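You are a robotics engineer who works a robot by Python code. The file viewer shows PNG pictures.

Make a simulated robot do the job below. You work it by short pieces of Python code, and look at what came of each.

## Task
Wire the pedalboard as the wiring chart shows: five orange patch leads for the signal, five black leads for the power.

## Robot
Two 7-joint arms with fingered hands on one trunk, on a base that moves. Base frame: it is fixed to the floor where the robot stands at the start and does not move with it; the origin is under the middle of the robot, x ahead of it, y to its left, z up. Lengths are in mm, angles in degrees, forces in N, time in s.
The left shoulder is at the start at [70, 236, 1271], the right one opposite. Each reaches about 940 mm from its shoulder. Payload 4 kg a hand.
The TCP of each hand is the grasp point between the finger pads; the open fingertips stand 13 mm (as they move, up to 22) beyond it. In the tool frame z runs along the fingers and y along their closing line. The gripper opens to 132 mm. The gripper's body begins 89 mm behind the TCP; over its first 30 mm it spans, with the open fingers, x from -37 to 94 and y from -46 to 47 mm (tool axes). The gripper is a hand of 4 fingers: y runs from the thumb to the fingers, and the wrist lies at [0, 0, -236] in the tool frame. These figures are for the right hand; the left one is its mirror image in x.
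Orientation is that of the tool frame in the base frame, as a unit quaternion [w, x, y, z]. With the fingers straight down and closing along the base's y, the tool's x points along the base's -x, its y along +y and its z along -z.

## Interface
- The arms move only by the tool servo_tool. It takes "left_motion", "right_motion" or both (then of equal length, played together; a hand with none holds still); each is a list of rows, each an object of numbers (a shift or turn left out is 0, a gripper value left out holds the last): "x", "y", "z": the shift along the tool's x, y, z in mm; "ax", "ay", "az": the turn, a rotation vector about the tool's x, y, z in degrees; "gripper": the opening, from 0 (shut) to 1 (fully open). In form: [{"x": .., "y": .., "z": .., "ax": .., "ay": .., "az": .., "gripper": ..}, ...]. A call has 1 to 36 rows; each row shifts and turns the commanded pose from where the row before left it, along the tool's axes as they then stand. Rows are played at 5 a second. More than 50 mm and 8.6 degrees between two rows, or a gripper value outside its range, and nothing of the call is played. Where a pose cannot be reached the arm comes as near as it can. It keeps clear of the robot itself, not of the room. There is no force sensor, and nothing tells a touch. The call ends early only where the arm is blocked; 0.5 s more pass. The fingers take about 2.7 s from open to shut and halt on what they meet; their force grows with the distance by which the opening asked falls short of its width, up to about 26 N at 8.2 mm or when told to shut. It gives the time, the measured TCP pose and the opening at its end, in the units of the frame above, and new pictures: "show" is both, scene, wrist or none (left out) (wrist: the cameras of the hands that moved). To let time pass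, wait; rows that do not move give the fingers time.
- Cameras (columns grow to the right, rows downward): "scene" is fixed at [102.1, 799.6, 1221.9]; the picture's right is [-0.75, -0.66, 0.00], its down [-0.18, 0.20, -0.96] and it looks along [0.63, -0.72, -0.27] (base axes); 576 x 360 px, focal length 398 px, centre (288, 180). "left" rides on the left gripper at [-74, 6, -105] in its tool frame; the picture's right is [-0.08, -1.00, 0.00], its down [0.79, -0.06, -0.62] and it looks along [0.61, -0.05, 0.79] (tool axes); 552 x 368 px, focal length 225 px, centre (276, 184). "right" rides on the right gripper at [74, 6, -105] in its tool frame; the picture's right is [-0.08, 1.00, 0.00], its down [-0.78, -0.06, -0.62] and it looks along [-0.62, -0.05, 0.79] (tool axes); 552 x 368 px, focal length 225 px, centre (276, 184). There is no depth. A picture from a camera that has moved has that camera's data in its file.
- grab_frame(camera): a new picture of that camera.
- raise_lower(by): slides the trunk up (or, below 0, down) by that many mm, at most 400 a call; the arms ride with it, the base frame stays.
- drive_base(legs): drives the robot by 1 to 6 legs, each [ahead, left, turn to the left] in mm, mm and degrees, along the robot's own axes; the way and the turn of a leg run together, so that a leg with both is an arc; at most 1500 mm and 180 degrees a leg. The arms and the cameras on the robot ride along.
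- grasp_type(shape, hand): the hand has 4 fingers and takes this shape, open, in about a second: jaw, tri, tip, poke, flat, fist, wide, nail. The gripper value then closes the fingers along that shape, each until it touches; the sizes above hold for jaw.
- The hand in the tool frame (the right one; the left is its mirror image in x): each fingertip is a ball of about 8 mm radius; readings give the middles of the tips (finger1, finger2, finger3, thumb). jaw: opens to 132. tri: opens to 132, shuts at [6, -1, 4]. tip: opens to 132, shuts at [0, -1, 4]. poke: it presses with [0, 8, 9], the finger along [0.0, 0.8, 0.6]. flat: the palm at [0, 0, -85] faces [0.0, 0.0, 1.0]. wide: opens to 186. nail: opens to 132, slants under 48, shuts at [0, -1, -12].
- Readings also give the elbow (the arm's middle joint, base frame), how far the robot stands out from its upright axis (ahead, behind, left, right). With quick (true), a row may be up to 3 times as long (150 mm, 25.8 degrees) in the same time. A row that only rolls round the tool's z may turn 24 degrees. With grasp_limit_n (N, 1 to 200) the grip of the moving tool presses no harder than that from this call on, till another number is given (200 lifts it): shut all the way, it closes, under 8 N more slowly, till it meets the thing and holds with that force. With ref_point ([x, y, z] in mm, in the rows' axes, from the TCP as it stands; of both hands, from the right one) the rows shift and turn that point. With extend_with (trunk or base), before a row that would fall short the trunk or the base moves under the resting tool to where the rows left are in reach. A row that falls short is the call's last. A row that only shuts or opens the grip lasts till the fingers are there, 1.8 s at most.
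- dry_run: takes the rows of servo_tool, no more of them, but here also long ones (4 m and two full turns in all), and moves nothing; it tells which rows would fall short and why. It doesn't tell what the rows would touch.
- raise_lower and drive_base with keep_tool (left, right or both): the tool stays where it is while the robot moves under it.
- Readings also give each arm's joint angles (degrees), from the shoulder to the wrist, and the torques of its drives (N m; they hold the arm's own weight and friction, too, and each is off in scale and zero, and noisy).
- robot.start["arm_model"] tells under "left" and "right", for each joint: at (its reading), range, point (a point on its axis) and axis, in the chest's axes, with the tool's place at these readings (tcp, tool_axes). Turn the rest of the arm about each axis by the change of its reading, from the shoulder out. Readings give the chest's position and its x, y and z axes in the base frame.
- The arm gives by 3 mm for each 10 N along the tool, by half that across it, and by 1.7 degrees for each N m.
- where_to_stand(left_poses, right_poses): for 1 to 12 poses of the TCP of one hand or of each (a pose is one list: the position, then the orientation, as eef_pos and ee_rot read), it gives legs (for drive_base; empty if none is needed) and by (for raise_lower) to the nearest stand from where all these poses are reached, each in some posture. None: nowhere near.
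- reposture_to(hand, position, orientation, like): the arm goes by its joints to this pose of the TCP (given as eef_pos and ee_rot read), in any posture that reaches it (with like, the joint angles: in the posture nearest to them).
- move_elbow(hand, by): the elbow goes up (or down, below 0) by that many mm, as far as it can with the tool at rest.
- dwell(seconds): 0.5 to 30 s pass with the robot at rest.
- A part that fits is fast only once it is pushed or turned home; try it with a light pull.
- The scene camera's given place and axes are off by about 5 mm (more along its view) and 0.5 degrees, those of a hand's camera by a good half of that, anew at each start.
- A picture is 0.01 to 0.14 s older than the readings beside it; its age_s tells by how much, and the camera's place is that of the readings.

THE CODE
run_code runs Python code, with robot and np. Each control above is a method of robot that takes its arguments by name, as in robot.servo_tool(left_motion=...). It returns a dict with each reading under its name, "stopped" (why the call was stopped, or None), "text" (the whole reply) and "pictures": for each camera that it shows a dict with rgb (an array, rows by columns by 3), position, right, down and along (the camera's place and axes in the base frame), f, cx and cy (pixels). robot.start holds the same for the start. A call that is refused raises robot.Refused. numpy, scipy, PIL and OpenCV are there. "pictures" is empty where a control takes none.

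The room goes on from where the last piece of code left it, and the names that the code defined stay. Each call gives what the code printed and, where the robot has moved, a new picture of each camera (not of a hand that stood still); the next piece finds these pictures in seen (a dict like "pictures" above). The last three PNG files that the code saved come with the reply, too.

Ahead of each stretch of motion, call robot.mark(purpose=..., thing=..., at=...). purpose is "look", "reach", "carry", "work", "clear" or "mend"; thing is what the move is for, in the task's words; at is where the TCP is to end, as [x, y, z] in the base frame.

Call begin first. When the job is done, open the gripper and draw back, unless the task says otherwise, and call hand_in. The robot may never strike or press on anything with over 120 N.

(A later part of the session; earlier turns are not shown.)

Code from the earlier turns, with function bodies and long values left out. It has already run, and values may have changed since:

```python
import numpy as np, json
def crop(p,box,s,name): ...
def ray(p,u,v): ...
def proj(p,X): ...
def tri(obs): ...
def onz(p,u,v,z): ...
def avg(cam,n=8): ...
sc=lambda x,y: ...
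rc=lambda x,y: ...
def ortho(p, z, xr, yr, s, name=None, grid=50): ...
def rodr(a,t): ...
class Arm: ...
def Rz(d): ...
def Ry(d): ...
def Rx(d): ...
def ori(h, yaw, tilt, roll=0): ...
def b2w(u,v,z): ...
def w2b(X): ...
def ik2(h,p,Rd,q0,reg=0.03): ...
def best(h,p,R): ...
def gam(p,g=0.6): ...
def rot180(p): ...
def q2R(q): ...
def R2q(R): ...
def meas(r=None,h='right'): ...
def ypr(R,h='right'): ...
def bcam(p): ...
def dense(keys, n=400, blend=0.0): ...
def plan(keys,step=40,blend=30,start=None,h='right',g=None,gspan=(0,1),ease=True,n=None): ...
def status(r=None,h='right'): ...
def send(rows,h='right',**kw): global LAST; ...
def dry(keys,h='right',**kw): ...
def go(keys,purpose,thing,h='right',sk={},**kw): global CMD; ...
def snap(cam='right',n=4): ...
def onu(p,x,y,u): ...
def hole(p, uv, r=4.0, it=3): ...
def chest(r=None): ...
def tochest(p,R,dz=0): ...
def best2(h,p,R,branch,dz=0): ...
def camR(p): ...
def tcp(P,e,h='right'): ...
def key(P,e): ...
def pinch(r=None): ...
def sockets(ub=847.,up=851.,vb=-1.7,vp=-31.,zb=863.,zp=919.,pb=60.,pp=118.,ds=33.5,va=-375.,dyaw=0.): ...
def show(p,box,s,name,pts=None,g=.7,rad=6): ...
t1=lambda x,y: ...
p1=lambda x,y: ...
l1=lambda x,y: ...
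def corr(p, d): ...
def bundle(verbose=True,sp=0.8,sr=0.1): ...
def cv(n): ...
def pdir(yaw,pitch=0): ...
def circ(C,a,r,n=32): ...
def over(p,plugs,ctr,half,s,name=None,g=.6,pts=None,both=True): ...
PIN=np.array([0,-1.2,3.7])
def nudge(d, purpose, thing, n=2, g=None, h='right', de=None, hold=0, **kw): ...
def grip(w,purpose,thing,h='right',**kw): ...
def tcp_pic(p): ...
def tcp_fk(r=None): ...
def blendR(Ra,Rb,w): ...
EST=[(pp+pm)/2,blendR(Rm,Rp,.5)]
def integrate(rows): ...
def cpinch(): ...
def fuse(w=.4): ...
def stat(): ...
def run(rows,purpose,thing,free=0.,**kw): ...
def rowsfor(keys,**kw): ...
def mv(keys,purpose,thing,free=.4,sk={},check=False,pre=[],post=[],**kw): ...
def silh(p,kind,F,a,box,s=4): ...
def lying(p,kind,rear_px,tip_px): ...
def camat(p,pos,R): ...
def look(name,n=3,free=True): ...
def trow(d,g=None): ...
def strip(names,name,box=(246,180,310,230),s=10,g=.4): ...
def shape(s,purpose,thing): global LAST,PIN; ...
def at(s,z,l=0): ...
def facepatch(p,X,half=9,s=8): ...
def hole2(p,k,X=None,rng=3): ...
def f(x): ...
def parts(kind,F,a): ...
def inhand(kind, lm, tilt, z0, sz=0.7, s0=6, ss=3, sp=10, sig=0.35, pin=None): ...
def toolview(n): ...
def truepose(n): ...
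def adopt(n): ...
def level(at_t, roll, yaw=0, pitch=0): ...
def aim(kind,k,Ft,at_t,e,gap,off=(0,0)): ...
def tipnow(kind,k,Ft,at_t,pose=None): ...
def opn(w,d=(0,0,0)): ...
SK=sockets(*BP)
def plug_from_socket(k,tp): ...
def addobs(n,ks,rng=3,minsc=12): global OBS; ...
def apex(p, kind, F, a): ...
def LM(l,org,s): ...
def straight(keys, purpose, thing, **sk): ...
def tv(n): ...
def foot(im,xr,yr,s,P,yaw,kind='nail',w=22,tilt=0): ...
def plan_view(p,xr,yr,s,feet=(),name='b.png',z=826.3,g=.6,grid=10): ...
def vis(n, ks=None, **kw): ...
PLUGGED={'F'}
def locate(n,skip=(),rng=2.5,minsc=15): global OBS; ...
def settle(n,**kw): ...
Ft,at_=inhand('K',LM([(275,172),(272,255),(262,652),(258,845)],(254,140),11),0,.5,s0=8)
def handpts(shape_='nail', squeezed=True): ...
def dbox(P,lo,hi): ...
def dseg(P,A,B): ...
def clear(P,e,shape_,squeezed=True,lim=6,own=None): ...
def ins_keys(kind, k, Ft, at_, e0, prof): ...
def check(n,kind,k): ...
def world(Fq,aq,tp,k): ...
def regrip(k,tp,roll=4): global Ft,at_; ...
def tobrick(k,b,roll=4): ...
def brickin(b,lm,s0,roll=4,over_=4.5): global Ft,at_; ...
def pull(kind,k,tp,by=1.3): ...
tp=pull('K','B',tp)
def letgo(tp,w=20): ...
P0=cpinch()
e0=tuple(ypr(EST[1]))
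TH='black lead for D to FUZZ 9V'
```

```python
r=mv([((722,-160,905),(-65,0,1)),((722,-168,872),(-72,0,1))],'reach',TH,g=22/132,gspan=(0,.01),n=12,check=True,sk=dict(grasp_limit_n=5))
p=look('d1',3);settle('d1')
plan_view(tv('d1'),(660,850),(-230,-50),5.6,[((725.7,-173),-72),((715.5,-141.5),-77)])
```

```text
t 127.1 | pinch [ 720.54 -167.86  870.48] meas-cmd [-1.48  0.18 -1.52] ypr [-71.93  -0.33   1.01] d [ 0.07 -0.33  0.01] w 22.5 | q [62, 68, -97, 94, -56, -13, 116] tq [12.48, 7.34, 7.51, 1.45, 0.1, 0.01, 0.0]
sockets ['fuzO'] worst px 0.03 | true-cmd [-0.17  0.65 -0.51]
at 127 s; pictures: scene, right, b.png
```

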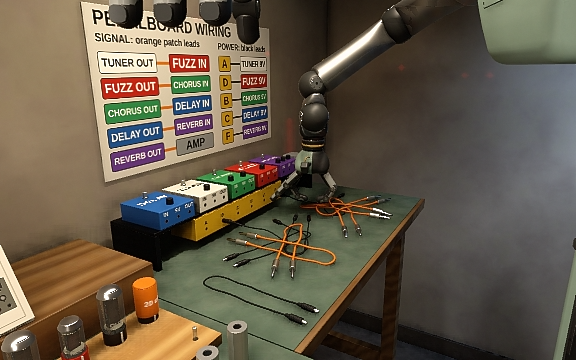

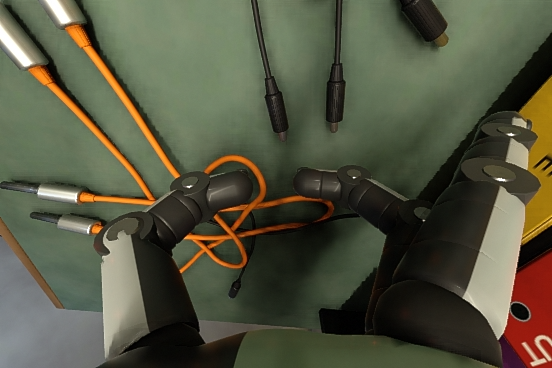

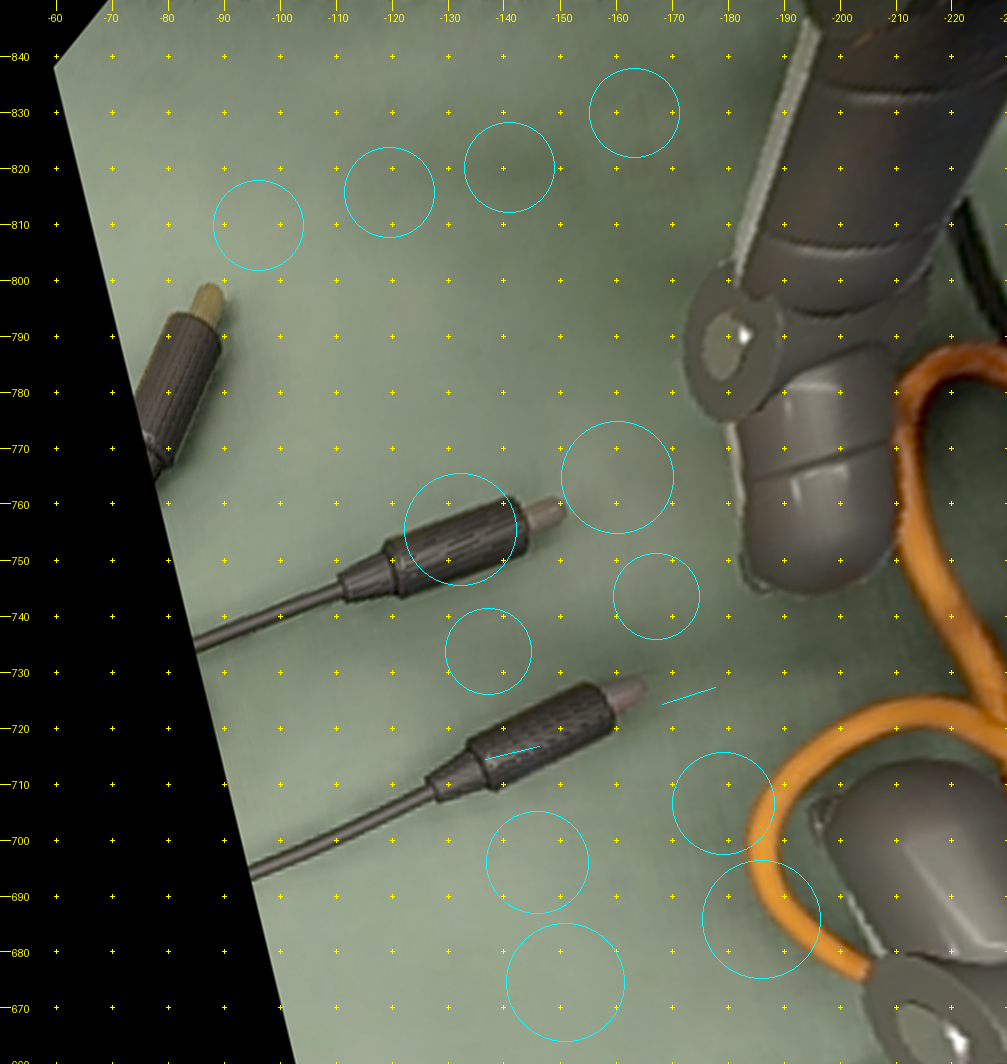

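```python
r=mv([((724,-168.5,842),(-75,0,1)),((724,-168.5,827.6),(-75,0,1))],'reach',TH,n=4,free=0)
r=mv([((714.5,-141,827.2),(-74,0,1))],'reach',TH,n=4,free=0)
p=look('d2',2,free=False)
show(p,(170,130,390,290),5,'b.png',g=.5)
```

```text
t 128.3 | pinch [ 724.45 -169.11  827.19] meas-cmd [ 0.42 -0.63 -0.42] ypr [-75.17   0.08   0.73] d [-0.17  0.08 -0.27] w 22.2 | q [57, 63, -97, 87, -52, -12, 116] tq [12.55, 9.17, 6.78, 1.59, 0.05, -0.04, 0.05]
t 129.4 | pinch [ 713.13 -143.42  827.38] meas-cmd [-1.38 -2.42  0.18] ypr [-74.09  -0.03   0.92] d [-0.09 -0.03 -0.08] w 22.3 | q [60, 62, -100, 90, -52, -14, 120] tq [12.54, 6.35, 7.01, 1.84, 0.03, 0.22, 0.04]
at 129 s; pictures: scene, right, b.png
```

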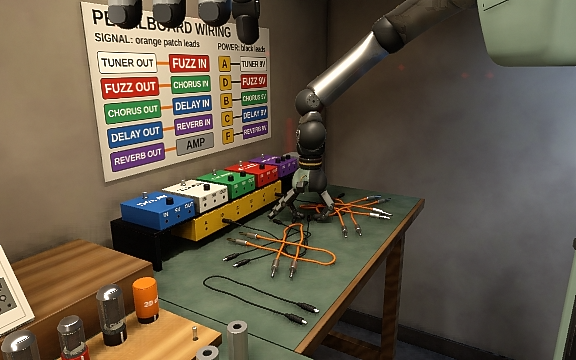

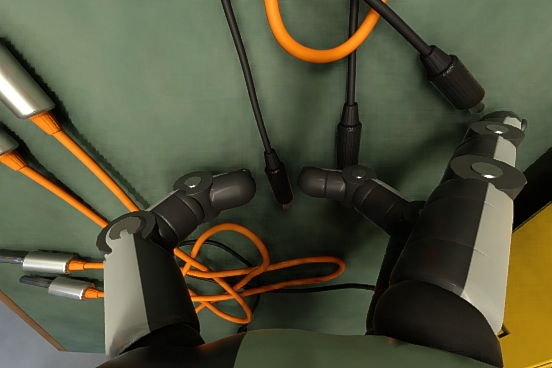

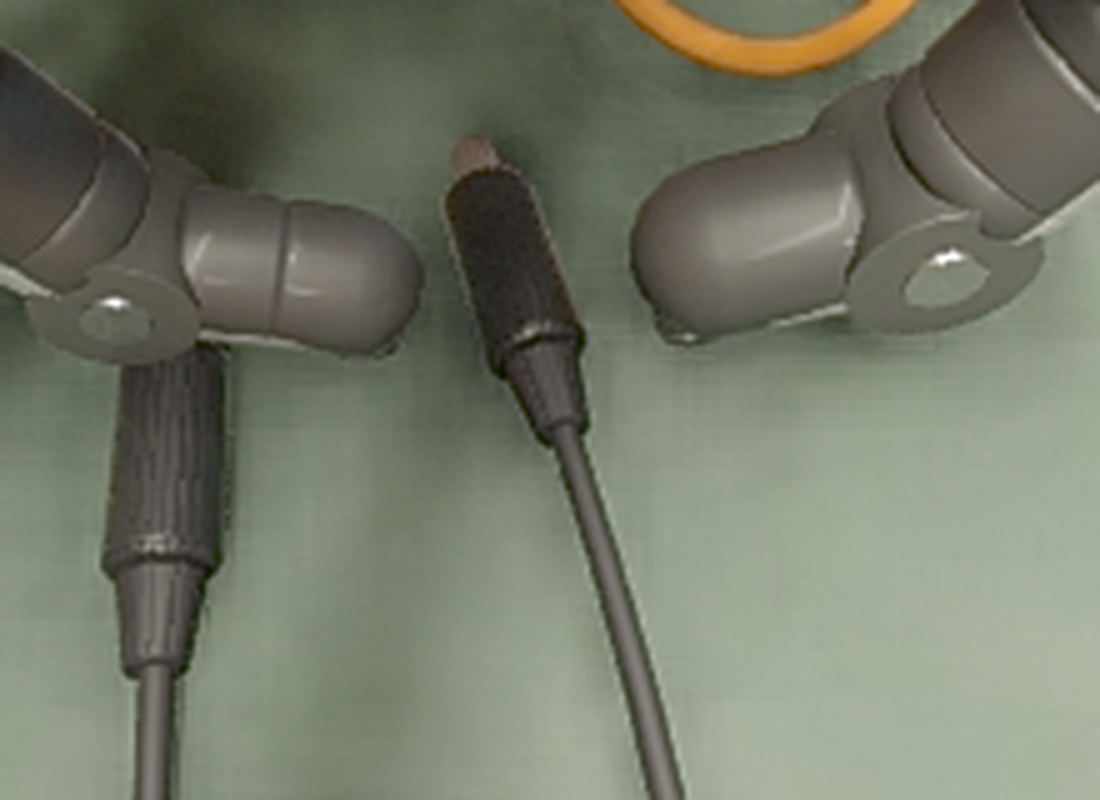

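```python
def nailclose(P,yaw,roll=.5,name='nc'):
    r=straight([((P[0],P[1],824.8),(yaw,0,roll))],'reach',TH,grasp_limit_n=5)
    r=run([dict(gripper=0.),dict(x=0.)],'reach',TH,grasp_limit_n=5)
    r=run([trow([0,0,6]),trow([0,0,8]),trow([0,0,8]),trow([0,0,8])],'carry',TH,free=.4)
    print(r['right_fingertips']);return r['right_gripper_width']>3.5
def to9(k,via,step=18,roll=36):
    r=mv(via+[(SK[k]+[-41,0,0],(0,-3,roll))],'carry',TH,check=True,step=step,sk=dict(grasp_limit_n=15))
    if r is None:return
    print(r['right_fingertips'])
    p=look(k+'_s',4);settle(k+'_s')
    show(p,(254,140,304,225),11,'a.png',g=.4)
ok=nailclose((714.5,-141),-72)
if ok:to9('fuz9',[((735,-142,880),(-50,0,8)),((775,-146,912),(-15,0,28))])
```

```text
t 130.0 | pinch [ 715.17 -143.3   826.09] meas-cmd [ 0.66 -2.31  1.29] ypr [-72.34   0.02   0.41] d [-0.34  0.02 -0.09] w 22.4 | q [60, 61, -100, 89, -52, -14, 118] tq [12.84, 6.96, 6.21, 1.59, 0.09, 0.15, -0.05]
t 132.0 | pinch [ 717.21 -140.69  828.28] meas-cmd [2.8  0.33 3.49] ypr [-72.44  -0.03   1.18] d [-0.44 -0.03  0.68] w 5.5 | q [60, 61, -100, 89, -52, -14, 118] tq [9.99, 6.8, 4.46, 2.03, -0.74, 0.64, -0.05]
t 133.2 | pinch [ 715.79 -142.18  855.49] meas-cmd [ 1.28 -1.21  0.69] ypr [-72.18   0.18   0.37] d [-0.18  0.18 -0.13] w 4.8 | q [62, 64, -98, 93, -56, -14, 120] tq [13.83, 6.59, 7.53, 1.07, -0.09, 0.08, 0.04]
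[[22.9, 92.4, -3.1], [-0.1, 10.3, -10.8], [-22.9, 91.0, -2.9], [-0.4, -12.4, -12.2]]
t 139.5 | pinch [ 809.17 -147.5   921.62] meas-cmd [1.79 1.45 0.25] ypr [-0.1  -3.24 35.88] d [-0.1  -0.24 -0.12] w 4.8 | q [67, 66, -102, 67, -42, 37, 29] tq [14.02, 7.84, 7.39, -0.4, 0.52, 0.6, 0.1]
[[22.7, 86.4, -0.3], [0.0, 9.2, -10.9], [-23.1, 77.8, 2.9], [-0.4, -12.4, -12.2]]
sockets ['C', 'D', 'choI', 'cho9', 'fuzI', 'fuz9', 'fuzO'] worst px 0.12 | true-cmd [0.   0.62 0.2 ]
at 140 s; pictures: scene, right, a.png
```

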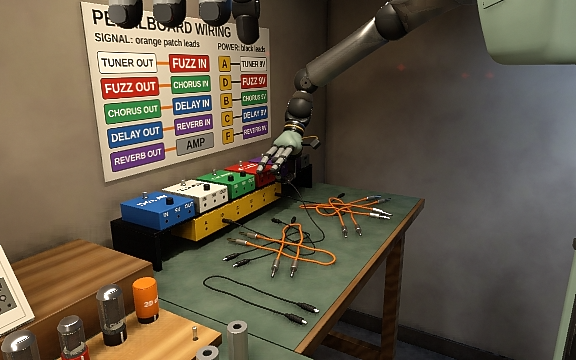

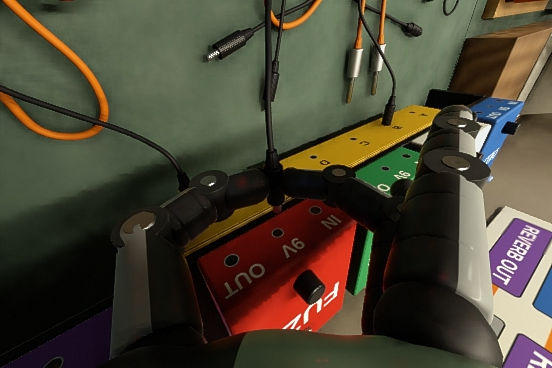

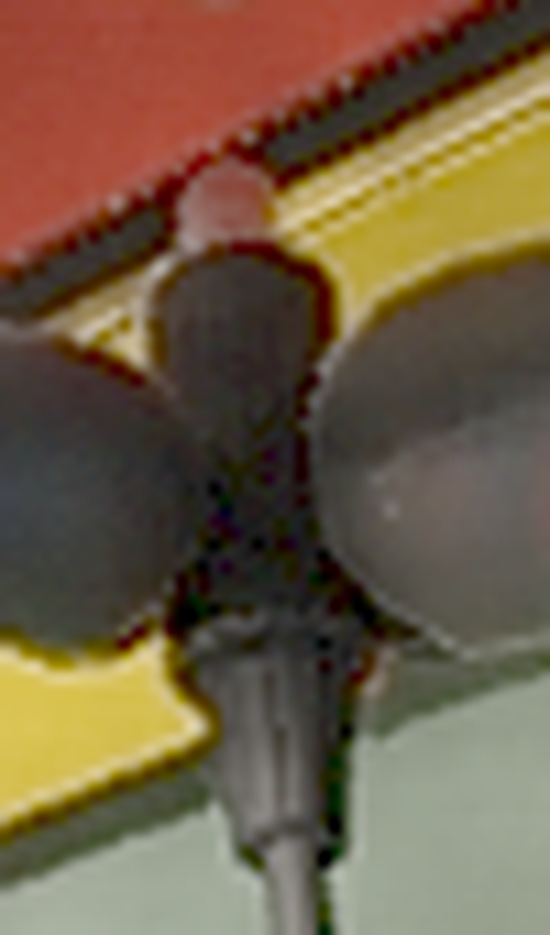

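```python
def nailin(k,lm,roll=36,over_=5,org=(254,140),s=11):
    global Ft,at_
    Ft,at_=inhand('K',LM(lm,org,s),0,.5,s0=8)
    e=level(at_,roll);print(e)
    dy=min(0,2.0-e[0]);dt=dy*.36
    keys=ins_keys('K',k,Ft,at_,e,[(10,dy*.3,0,1),(5,dy*.3,0,1),(2,dy*.3,0,1),(-.5,dy*.3,0,1),(-3,dy*.4,dt*.2,0),(-5.5,dy*.7,dt*.6,0),(-8,dy,dt,0),(-11,dy,dt,0),(-9-over_,dy,dt,0),(-9-over_,dy,dt,0)])
    clear(keys[-1][0]-[over_,0,0],keys[-1][1],'nail',own=k)
    r=straight(keys,'work',TH,grasp_limit_n=20)
    tp=check(k+'_in','K',k)
    strip([k+'_s',k+'_in'],'a.png',box=(250,140,306,225),s=7,g=.35)
    return tp
tp=nailin('fuz9',[(228,160),(243,243),(275,642),(288,832)])
```

```text
s,side,drop,pitch,yaw [ 8.85  0.1   0.56  2.96 -0.37] sd [0.48 0.11 0.67 0.75 0.34] res [ 0.3  0.2 -0.3 -0.3 -0.1  0.3  0.1 -0.2]
(np.float64(0.4572561950064788), np.float64(-2.6944665433977244), 36)
clear: {'thumb/rev': -0.6, 'thumb/fuz': 2.3, 'palm/knob-231': 3.7, 'wingF/cho': 3.9, 'thumb/shelf': 5.2, 'wingF/knob-62': 5.2, 'finger/fuz': 5.5}
t 141.7 | pinch [ 832.61 -151.16  921.3 ] meas-cmd [-5.91 -1.78 -0.44] ypr [ 0.36 -2.95 36.12] d [-0.1  -0.25  0.12] w 3.3 | q [69, 61, -104, 58, -44, 42, 26] tq [19.21, 6.45, 8.99, -4.02, 2.75, -0.53, 0.03]
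sockets ['C', 'D', 'E', 'choI', 'cho9', 'choO', 'rev9'] worst px 0.1 | true-cmd [-5.56 -1.34  1.18]
tip-socket [ 8.47 -1.3   1.07]
at 142 s; pictures: scene, right, a.png
```

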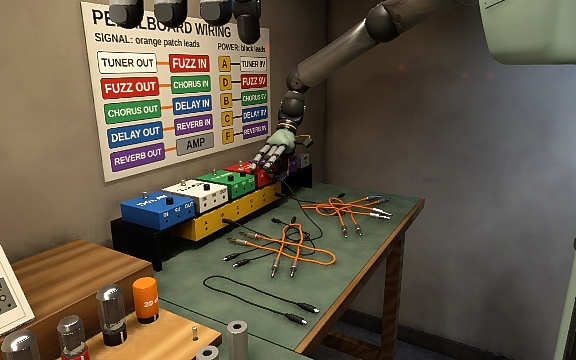

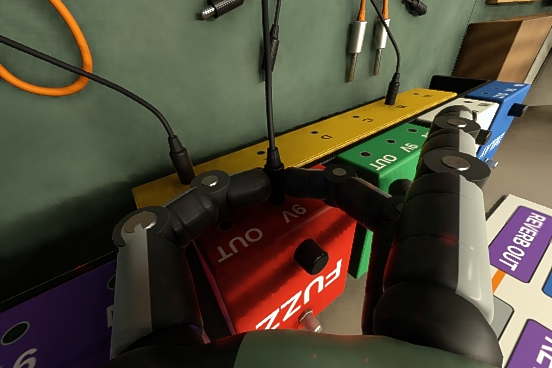

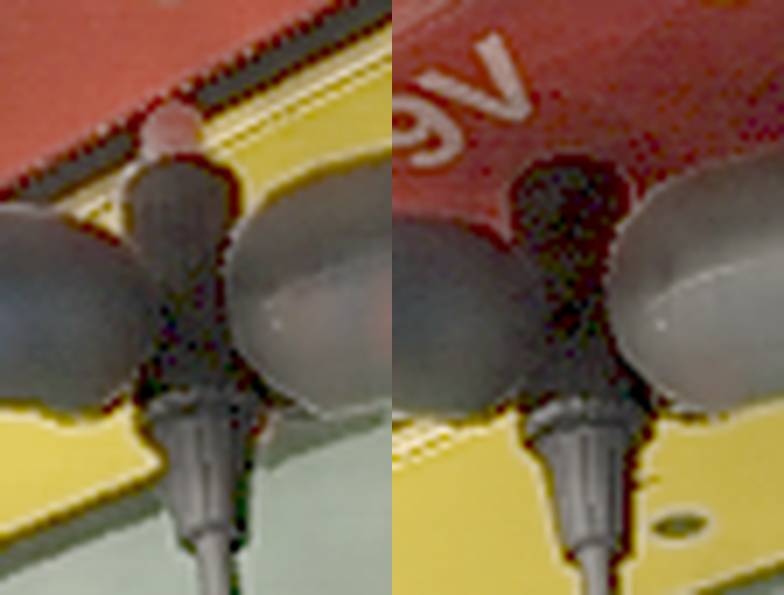

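```python
tp=regrip('fuz9',tp,roll=7)
tobrick('fuz9','D',roll=7)
```

```text
t 142.7 | pinch [ 832.99 -151.23  921.51] meas-cmd [-0.51 -0.65 -1.3 ] ypr [ 0.4  -2.82 36.  ] d [-0.05 -0.13  0.  ] w 13.3 | q [69, 62, -104, 59, -43, 42, 26] tq [15.7, 7.32, 6.62, -1.0, 0.27, 0.77, 0.02]
t 145.6 | pinch [ 796.4  -149.01  952.23] meas-cmd [ 0.06 -0.07  0.87] ypr [ 4.44 42.12  6.8 ] d [-0.06  0.12 -0.2 ] w 56.0 | q [57, 82, -104, 113, -2, -37, 19] tq [8.96, 8.93, 7.47, 2.58, 1.35, -0.1, 0.05]
t 151.3 | pinch [ 811.97 -148.72  937.44] meas-cmd [-1.91  0.24  0.17] ypr [ 4.54 42.3   6.99] d [ 0.04  0.3  -0.01] w 21.4 | q [61, 80, -108, 111, -1, -36, 20] tq [8.9, 7.93, 7.27, 1.95, 1.47, 0.03, 0.05]
sockets ['C', 'D', 'E', 'choI', 'cho9', 'choO', 'fuzI', 'fuzO', 'revI', 'rev9', 'revO'] worst px 0.22 | true-cmd [-0.49 -0.19  0.63]
t 153.7 | pinch [ 830.88 -148.83  920.73] meas-cmd [ 1.02  0.13 -0.53] ypr [ 4.56 42.06  7.13] d [0.06 0.06 0.13] w 10.1 | q [60, 77, -108, 106, -1, -34, 21] tq [9.96, 7.52, 7.45, 2.68, 1.38, 0.29, 0.12]
sockets ['C', 'D', 'E', 'choO', 'revI', 'rev9', 'revO'] worst px 0.09 | true-cmd [ 1.76 -0.45 -0.24]
pinch-socket [-16.74  -0.44  -0.34]
t 155.2 | pinch [ 811.09 -149.97  920.21] meas-cmd [ 0.24 -1.02 -1.03] ypr [ 4.54 41.81  7.16] d [ 0.04 -0.19  0.16] w 8.7 | q [59, 79, -108, 109, 1, -35, 20] tq [9.52, 8.55, 7.28, 2.2, 1.4, 0.01, 0.03]
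t 156.9 | pinch [810.33 -62.73 863.72] meas-cmd [-0.54  0.6   0.79] ypr [ 4.45 42.06  7.17] d [-0.05  0.06  0.17] w 8.6 | q [56, 63, -110, 101, 4, -44, 23] tq [12.61, 7.46, 6.56, 2.27, 1.17, 0.06, 0.09]
sockets ['A', 'C', 'E', 'tunI', 'cho9', 'choO', 'fuzI', 'fuzO', 'revI'] worst px 0.12 | true-cmd [ 0.8   1.18 -0.49]
box (252, 168, 304, 228) s 13
at 157 s; pictures: scene, right, a.png
```

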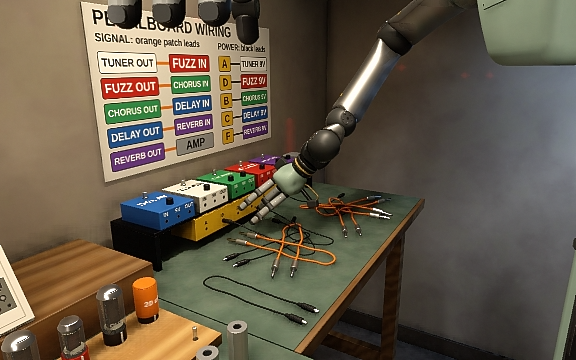

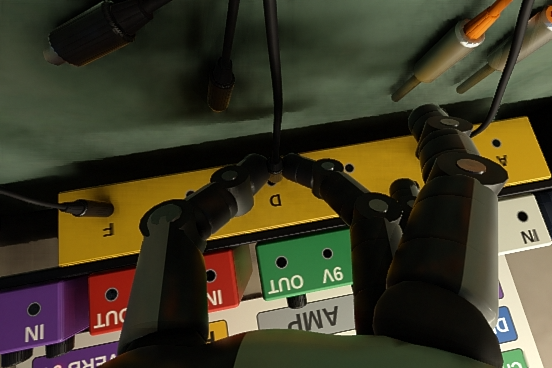

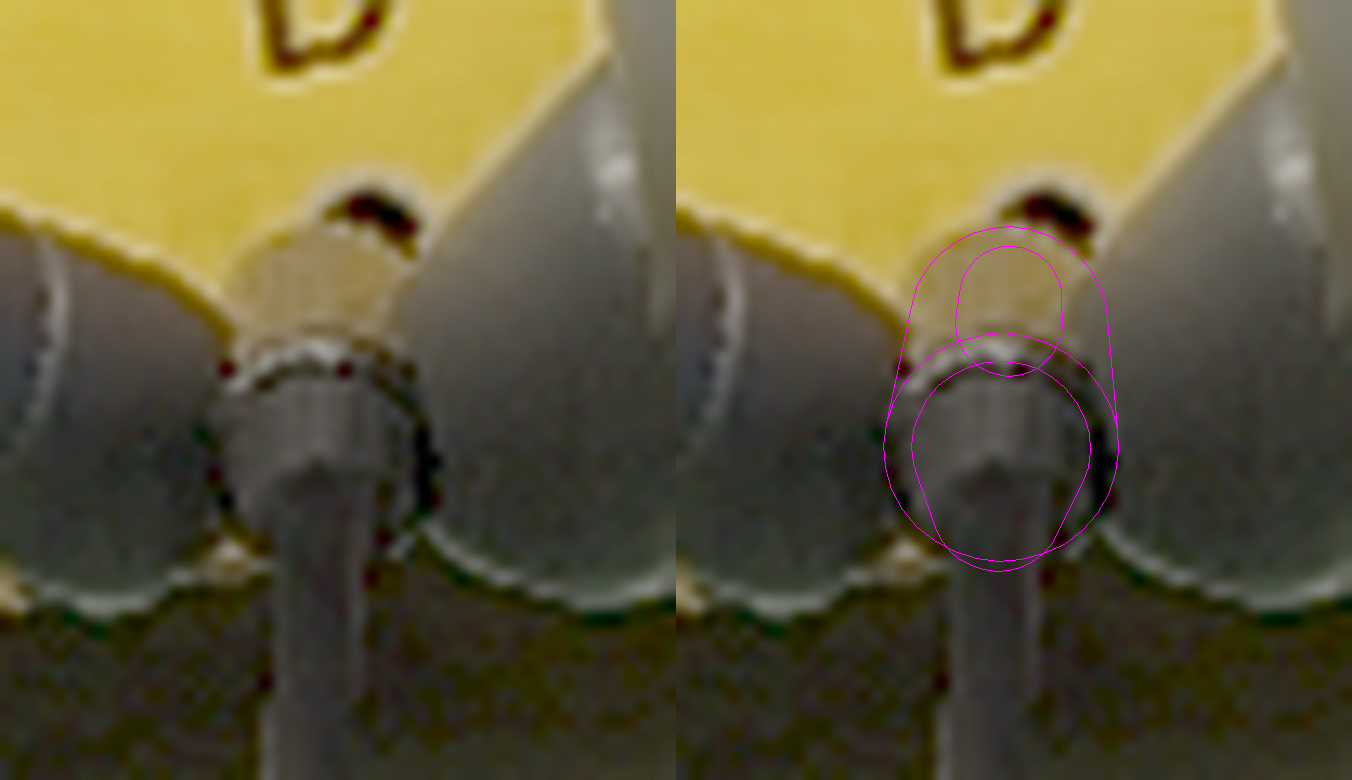

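```python
tp=brickin('D',[None,(322,222),(320,366),(320,462)],7.2,roll=7,over_=5)
tp=pull('K','D',tp)
strip(['D_s','D_in'],'a.png',box=(248,165,308,233),s=7,g=.4)
```

```text
s,side,drop,pitch,yaw [ 7.23  0.79 -0.25  2.19 -3.68] sd [0.7  0.12 0.22 0.53 0.5 ] res [-0.  -0.1  0.   0.3  0.  -0.2]
(np.float64(3.7022160116467173), np.float64(40.256160918192556), 7)
extra yaw 2.9790744334187127
t 158.9 | pinch [832.91 -66.11 863.04] meas-cmd [-4.27 -2.46  0.11] ypr [ 6.91 39.98  7.15] d [ 0.23 -0.27  0.15] w 8.6 | q [58, 63, -108, 97, -2, -37, 25] tq [17.27, 9.35, 10.86, -1.19, 2.85, -1.07, 0.1]
sockets ['A', 'C', 'E', 'tun9', 'cho9', 'choO', 'fuzI', 'fuzO'] worst px 0.09 | true-cmd [-4.64 -1.51  0.11]
tip-socket [ 9.27 -0.23 -0.04]
t 159.5 | pinch [832.5  -66.14 863.05] meas-cmd [ 1.26 -1.42  0.03] ypr [ 6.66 40.17  7.08] d [-0.02 -0.08  0.08] w 9.3 | q [57, 63, -108, 98, -1, -38, 24] tq [13.77, 8.75, 8.03, 1.37, 1.75, -0.61, 0.02]
sockets ['A', 'C', 'E', 'tun9', 'cho9', 'choO', 'fuzI', 'fuzO'] worst px 0.12 | true-cmd [ 0.95 -0.51  0.08]
tip-socket [ 8.93 -0.37  0.11]
at 160 s; pictures: scene, right, a.png
```

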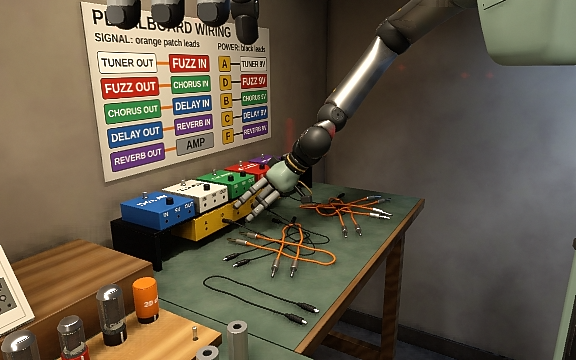

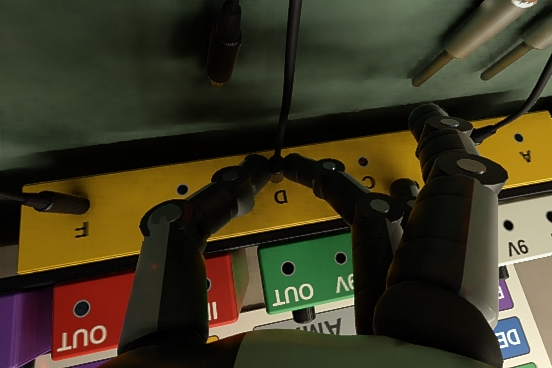

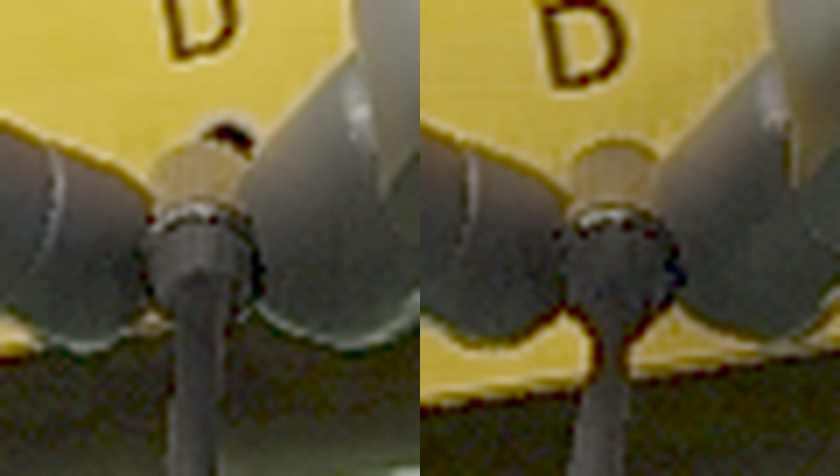

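```python
PLUGGED.add('D');letgo(tp)
P0=cpinch();e0=tuple(ypr(EST[1]))
TH='black lead for C to DELAY 9V'
r=mv([(P0+[-20,0,24],e0),((750,0,935),(10,15,0)),((670,110,985),(25,-5,0))],'reach',TH,step=40,g=.9,gspan=(.25,1),check=True)
shape('nail','reach',TH)
p=look('top4',3);settle('top4')
ortho(gam(tv('top4'),.65),826,(540,870),(-180,310),3,'a.png')
```

```text
t 160.9 | pinch [831.54 -67.99 863.05] meas-cmd [-0.57 -2.81 -0.05] ypr [ 6.68 40.22  7.08] d [-0.   -0.04  0.08] w 19.3 | q [57, 63, -108, 98, -1, -38, 24] tq [12.62, 7.11, 7.21, 2.35, 1.16, -0.13, 0.08]
t 163.4 | pinch [668.61 105.8  986.42] meas-cmd [-1.38 -4.19  1.41] ypr [24.78 -5.07 -0.05] d [-0.22 -0.07 -0.05] w 65.3 | q [90, 32, -109, 101, -73, 1, 65] tq [18.59, 0.74, 8.81, 0.35, 0.0, 0.04, -0.03]
sockets ['dly9', 'dlyO', 'tunI', 'tun9', 'tunO'] worst px 0.28 | true-cmd [-0.39 -0.37  0.95]
at 164 s; pictures: scene, right, a.png
```

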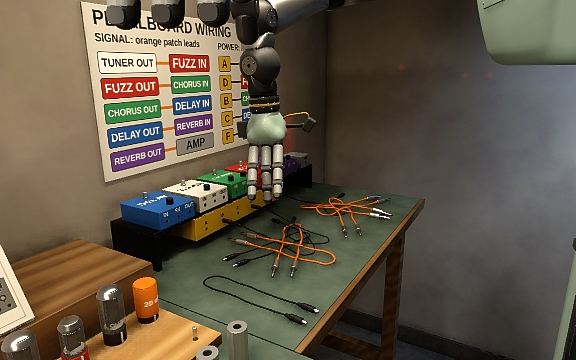

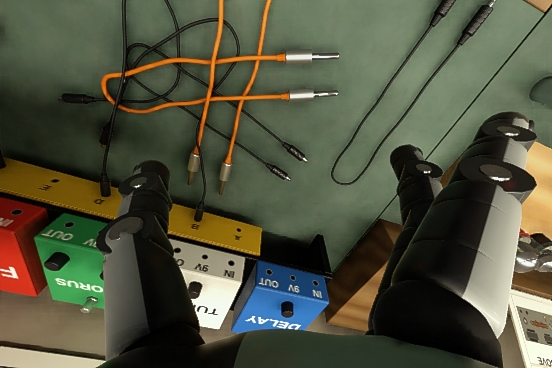

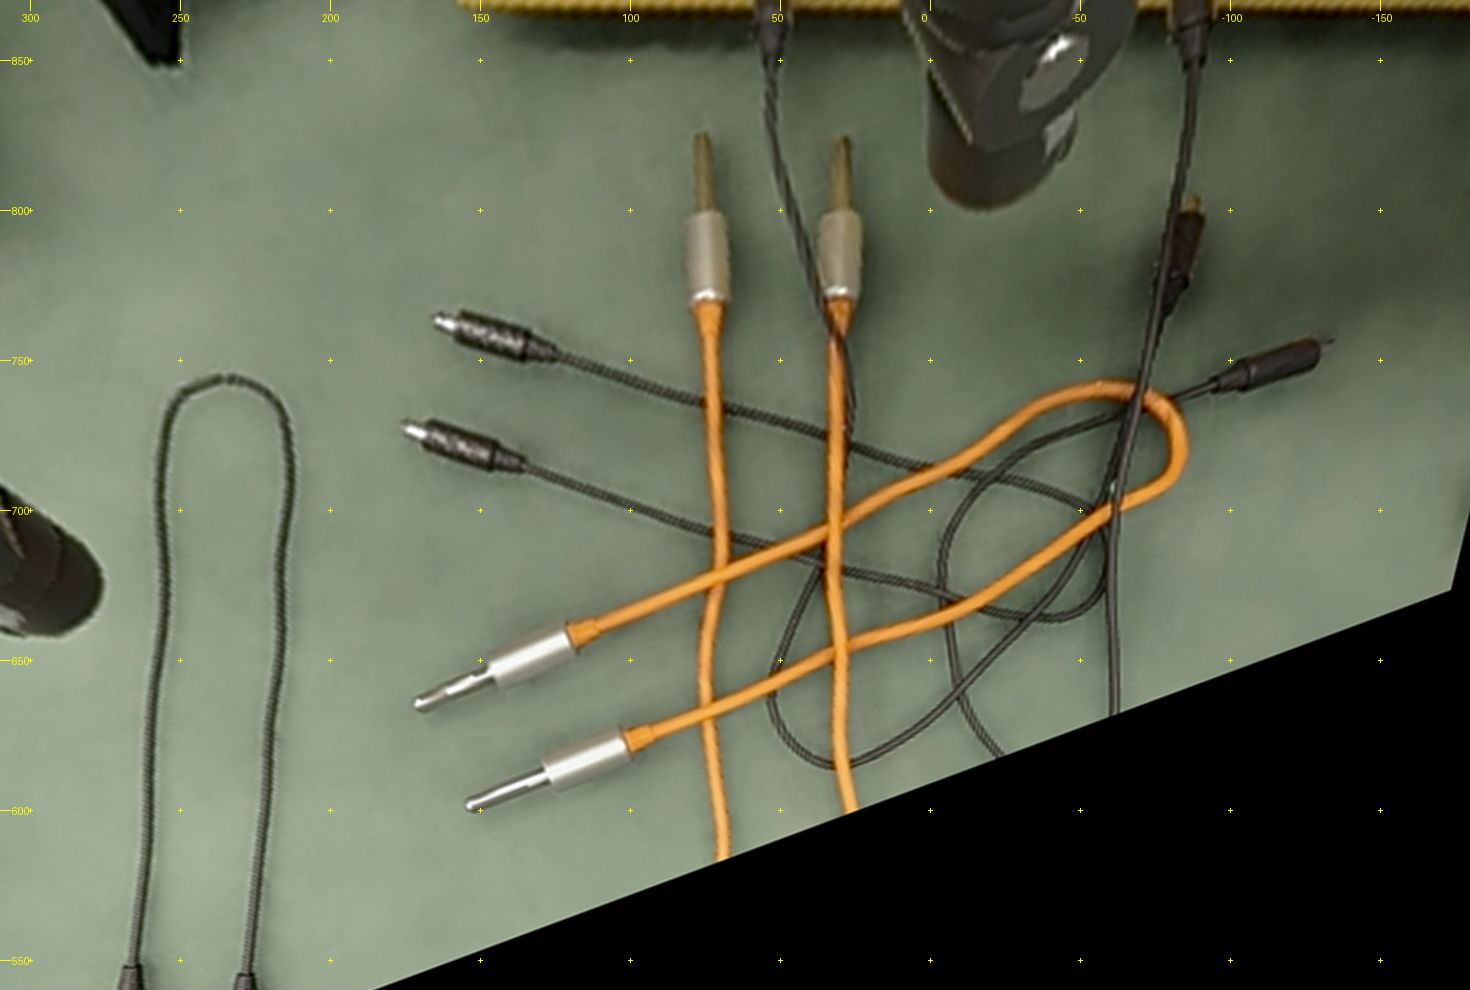

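```python
TH='black lead for A to TUNER 9V'
r=mv([((722,175,905),(68,0,1)),((727,182,872),(74,0,1))],'reach',TH,g=22/132,gspan=(0,.01),n=12,check=True,sk=dict(grasp_limit_n=5))
p=look('a1',3);settle('a1')
plan_view(tv('a1'),(600,810),(100,260),5,[((729.5,185),74),((719.7,151),74)])
```

```text
t 167.8 | pinch [727.01 179.52 871.59] meas-cmd [ 0.03 -2.53 -0.42] ypr [73.97 -0.28  0.72] d [-0.03 -0.28 -0.28] w 22.1 | q [82, 13, -125, 71, -53, 4, 9] tq [20.67, 0.54, 6.48, -0.83, 0.04, 0.17, -0.06]
sockets ['A', 'dly9'] worst px 0.16 | true-cmd [ 0.34  0.24 -0.22]
at 168 s; pictures: scene, right, b.png
```

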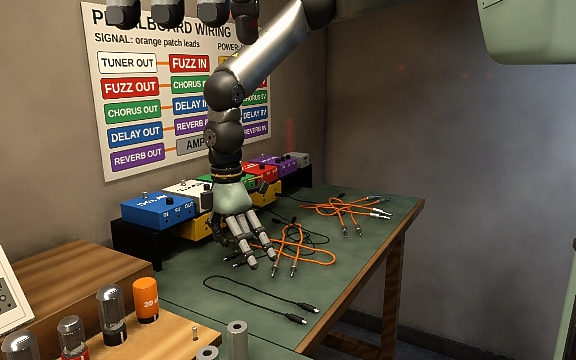

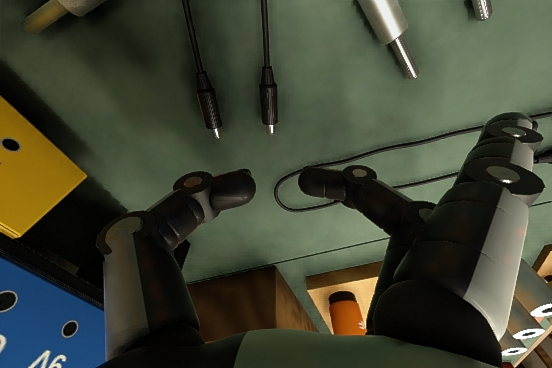

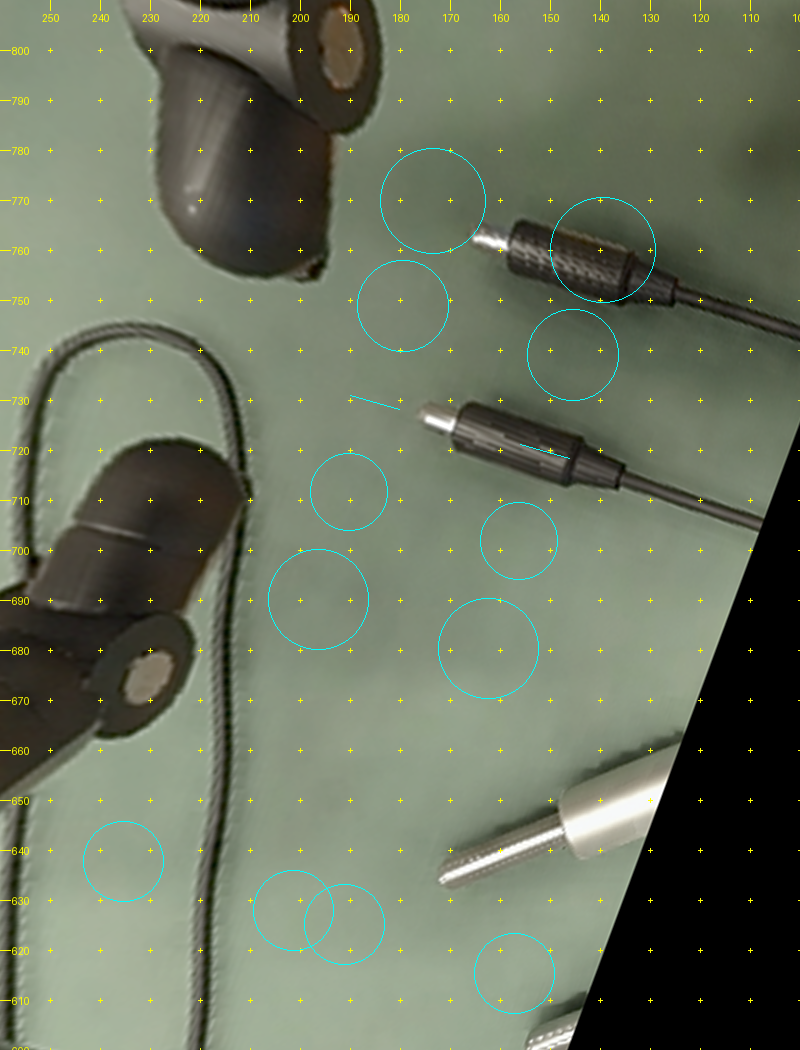

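```python
r=mv([((729.5,185,842),(74,0,2)),((729.5,185,827.8),(74,0,2))],'reach',TH,n=4,free=0)
r=mv([((719,149.5,827.4),(74,0,2))],'reach',TH,n=4,free=0)
p=look('a2',2,free=False)
show(p,(170,130,390,260),4,'b.png',g=.5)
```

```text
t 168.9 | pinch [728.36 185.39 826.55] meas-cmd [-1.17  0.42 -1.24] ypr [74.06  0.23  2.28] d [0.06 0.23 0.28] w 22.1 | q [76, 9, -126, 60, -50, 7, 5] tq [21.5, 0.54, 5.59, -0.7, 0.05, 0.02, 0.14]
t 170.1 | pinch [718.58 149.81 827.26] meas-cmd [-0.44  0.33 -0.14] ypr [74.06  0.15  2.2 ] d [0.06 0.15 0.2 ] w 22.2 | q [77, 16, -126, 70, -49, 3, 5] tq [20.34, 0.67, 5.9, -0.5, -0.31, 0.2, 0.05]
at 171 s; pictures: scene, right, b.png
```

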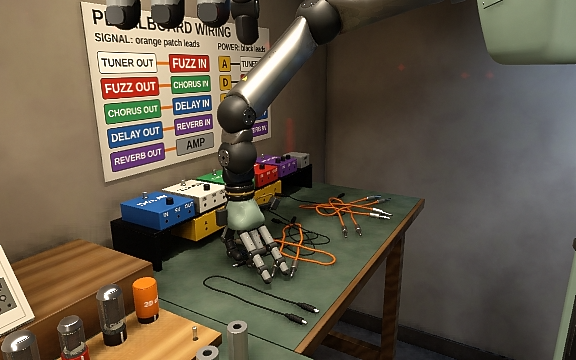

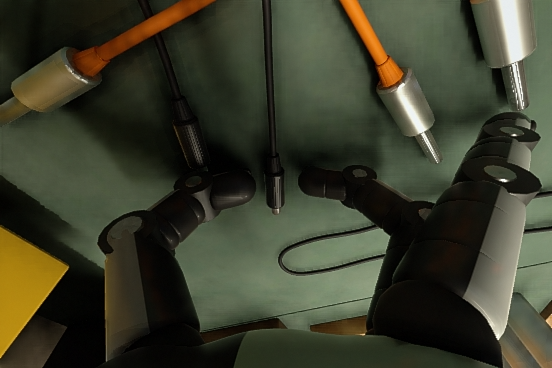

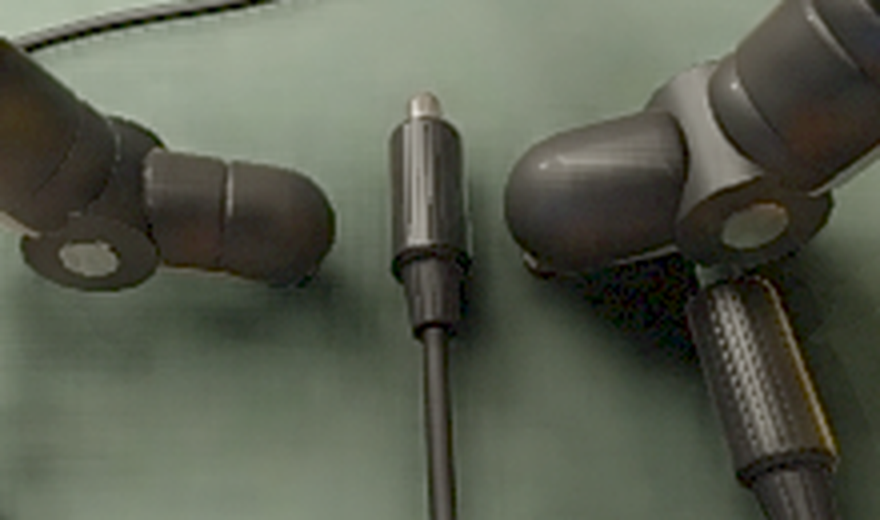

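```python
ok=nailclose((719.3,150.5),74,roll=1)
if ok:to9('tun9',[((748,145,882),(48,0,8)),((782,108,912),(12,0,28))])
```

```text
t 171.6 | pinch [718.7  150.61 824.48] meas-cmd [-0.62  0.14 -0.32] ypr [74.06  0.19  1.22] d [0.06 0.19 0.22] w 22.8 | q [78, 15, -128, 70, -48, 3, 7] tq [19.65, 0.79, 6.04, -0.21, -0.02, 0.18, 0.05]
t 173.2 | pinch [718.33 150.68 824.57] meas-cmd [-1.01  0.21 -0.22] ypr [74.06  0.18  1.39] d [0.06 0.18 0.39] w 7.4 | q [78, 15, -127, 70, -48, 3, 7] tq [19.8, 1.3, 5.29, -1.36, -0.19, -0.23, 0.02]
t 174.5 | pinch [720.56 150.13 853.38] meas-cmd [ 1.22 -0.32 -1.42] ypr [74.06  0.27  1.31] d [0.06 0.27 0.31] w 5.3 | q [81, 17, -126, 74, -50, 2, 8] tq [20.72, 0.33, 6.7, -0.53, -0.06, 0.15, 0.05]
[[23.1, 92.0, -3.0], [0.5, 9.4, -10.6], [-22.2, 83.2, 2.1], [0.5, -13.9, -12.7]]
t 180.7 | pinch [807.1   83.74 919.51] meas-cmd [-0.74  0.47 -1.85] ypr [ 0.09 -3.41 36.04] d [ 0.09 -0.41  0.04] w 3.6 | q [68, 48, -98, 74, -38, 20, 48] tq [18.55, 4.73, 8.4, 1.11, 0.88, 0.5, 0.02]
[[23.5, 78.1, 3.9], [0.2, 7.8, -11.1], [-21.9, 76.9, 4.0], [0.1, -12.5, -12.4]]
sockets ['dlyI', 'dly9', 'tunI', 'tun9', 'tunO'] worst px 0.11 | true-cmd [-0.12  0.29 -0.68]
at 181 s; pictures: scene, right, a.png
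```

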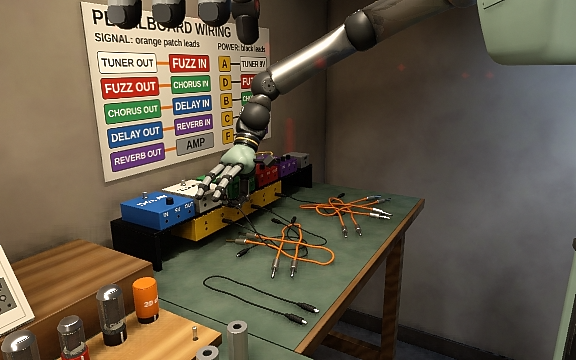

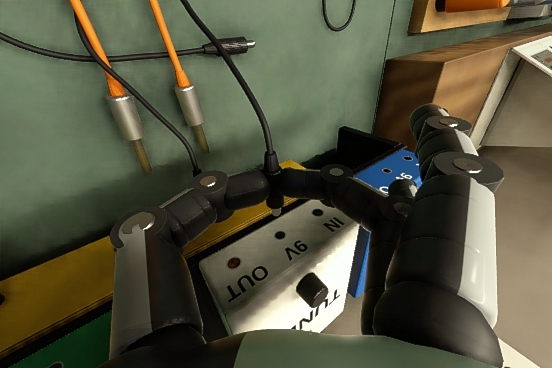

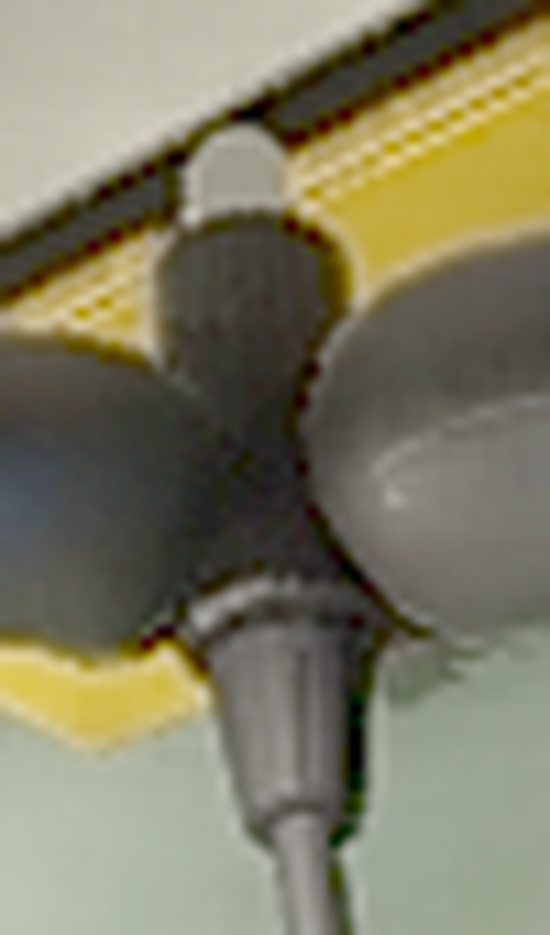

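```python
tp=nailin('tun9',[(238,123),(253,212),(287,615),(302,808)])
```

```text
s,side,drop,pitch,yaw [ 7.24 -0.62  0.47  5.53 -0.17] sd [0.44 0.11 0.67 0.77 0.35] res [ 0.3  0.2 -0.3 -0.4 -0.   0.5  0.1 -0.3]
(np.float64(0.20897309620459467), np.float64(-5.410497909915163), 36)
clear: {'thumb/cho': -2.0, 'thumb/tun': 2.4, 'wingF/dly': 3.4, 'palm/knob-3': 4.0}
t 182.9 | pinch [833.2   83.52 922.09] meas-cmd [-4.07  0.03 -0.01] ypr [-0.11 -5.53 36.02] d [-0.32 -0.12  0.02] w 3.0 | q [70, 43, -100, 63, -41, 27, 45] tq [25.05, 5.03, 10.94, -3.11, 3.28, -1.0, -0.03]
sockets ['A', 'C', 'dlyI', 'dly9', 'dlyO', 'tunO', 'choI'] worst px 0.25 | true-cmd [-4.02  0.42 -0.24]
tip-socket [ 9.96  0.33 -0.27]
at 183 s; pictures: scene, right, a.png
```

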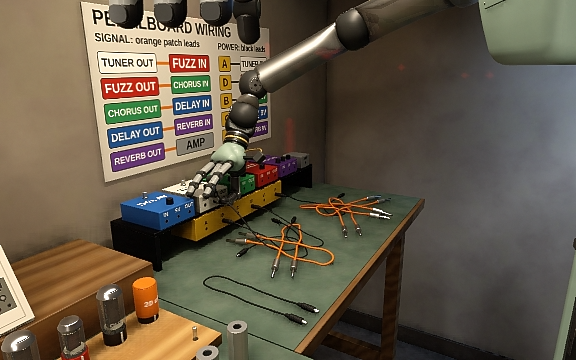

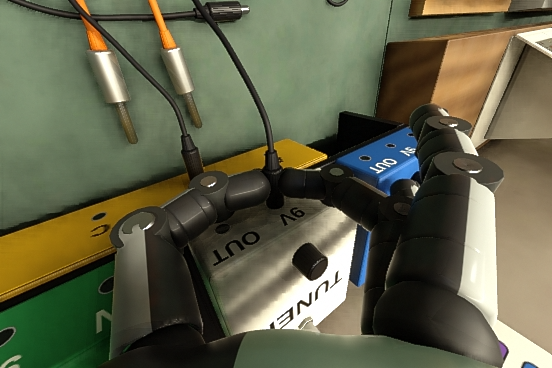

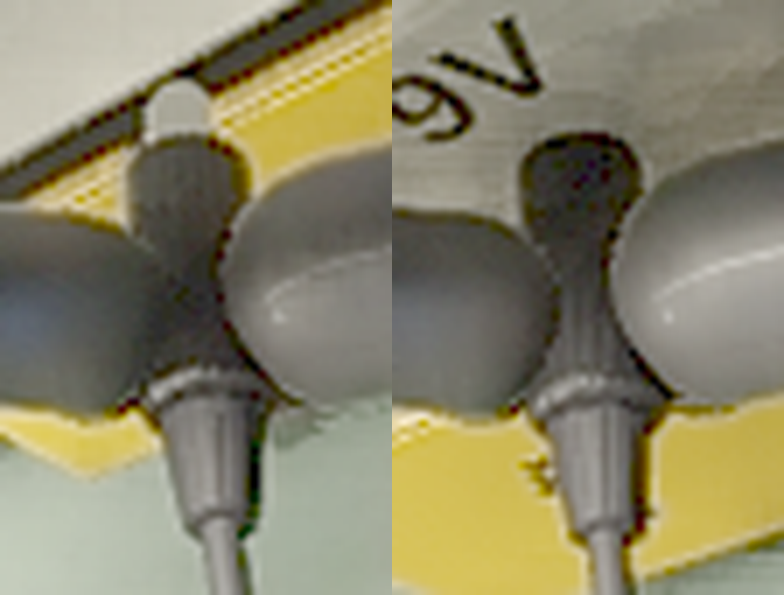

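```python
tp=regrip('tun9',tp,roll=4)
tobrick('tun9','A',roll=4)
```

```text
t 184.0 | pinch [833.62  84.94 923.19] meas-cmd [0.03 1.09 1.31] ypr [-0.07 -5.03 36.09] d [-0.28  0.38  0.09] w 15.1 | q [70, 43, -99, 64, -41, 26, 45] tq [20.82, 5.23, 8.95, -1.04, 1.47, -0.2, -0.1]
t 187.1 | pinch [796.18  83.48 953.3 ] meas-cmd [-0.57  0.19  1.95] ypr [ 4.32 42.16  3.97] d [-0.18  0.16 -0.03] w 57.4 | q [72, 44, -108, 106, -39, -59, 60] tq [16.31, 2.27, 8.06, 2.0, 0.57, -0.42, 0.13]
t 192.7 | pinch [815.59  84.62 937.28] meas-cmd [1.32 1.35 0.01] ypr [ 4.32 42.16  3.97] d [-0.18  0.16 -0.03] w 20.3 | q [72, 44, -109, 104, -36, -58, 58] tq [17.42, 2.23, 7.89, 2.18, 0.83, -0.45, 0.05]
sockets ['A', 'C', 'dlyI', 'dly9', 'dlyO', 'choI', 'cho9', 'choO'] worst px 0.08 | true-cmd [ 1.06  0.06 -0.27]
t 195.0 | pinch [829.14  81.98 921.48] meas-cmd [-1.14 -1.28  0.21] ypr [ 4.32 42.16  3.97] d [-0.18  0.16 -0.03] w 10.0 | q [71, 43, -110, 100, -31, -55, 54] tq [17.39, 1.8, 7.93, 2.64, 0.87, -0.15, -0.02]
sockets ['A', 'C', 'dlyO', 'choI', 'cho9', 'choO'] worst px 0.1 | true-cmd [-0.45  0.59 -0.09]
pinch-socket [-18.94   0.59  -0.18]
t 196.5 | pinch [811.19  82.41 920.98] meas-cmd [-0.08 -0.85 -0.29] ypr [ 4.28 42.15  3.87] d [-0.22  0.15 -0.13] w 9.3 | q [71, 43, -110, 103, -32, -58, 55] tq [16.27, 1.75, 8.01, 2.3, 0.82, -0.55, 0.09]
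t 198.7 | pinch [807.35 118.2  861.88] meas-cmd [-1.64  0.43 -1.28] ypr [ 4.28 42.15  3.87] d [-0.22  0.15 -0.13] w 9.3 | q [66, 34, -114, 91, -24, -57, 53] tq [18.02, 2.45, 6.85, 2.33, 0.89, -0.38, 0.05]
sockets ['C', 'dlyO', 'tunI', 'tun9', 'choI', 'cho9', 'choO'] worst px 0.09 | true-cmd [-0.06  0.5  -0.61]
box (252, 168, 304, 228) s 13
at 199 s; pictures: scene, right, a.png
```

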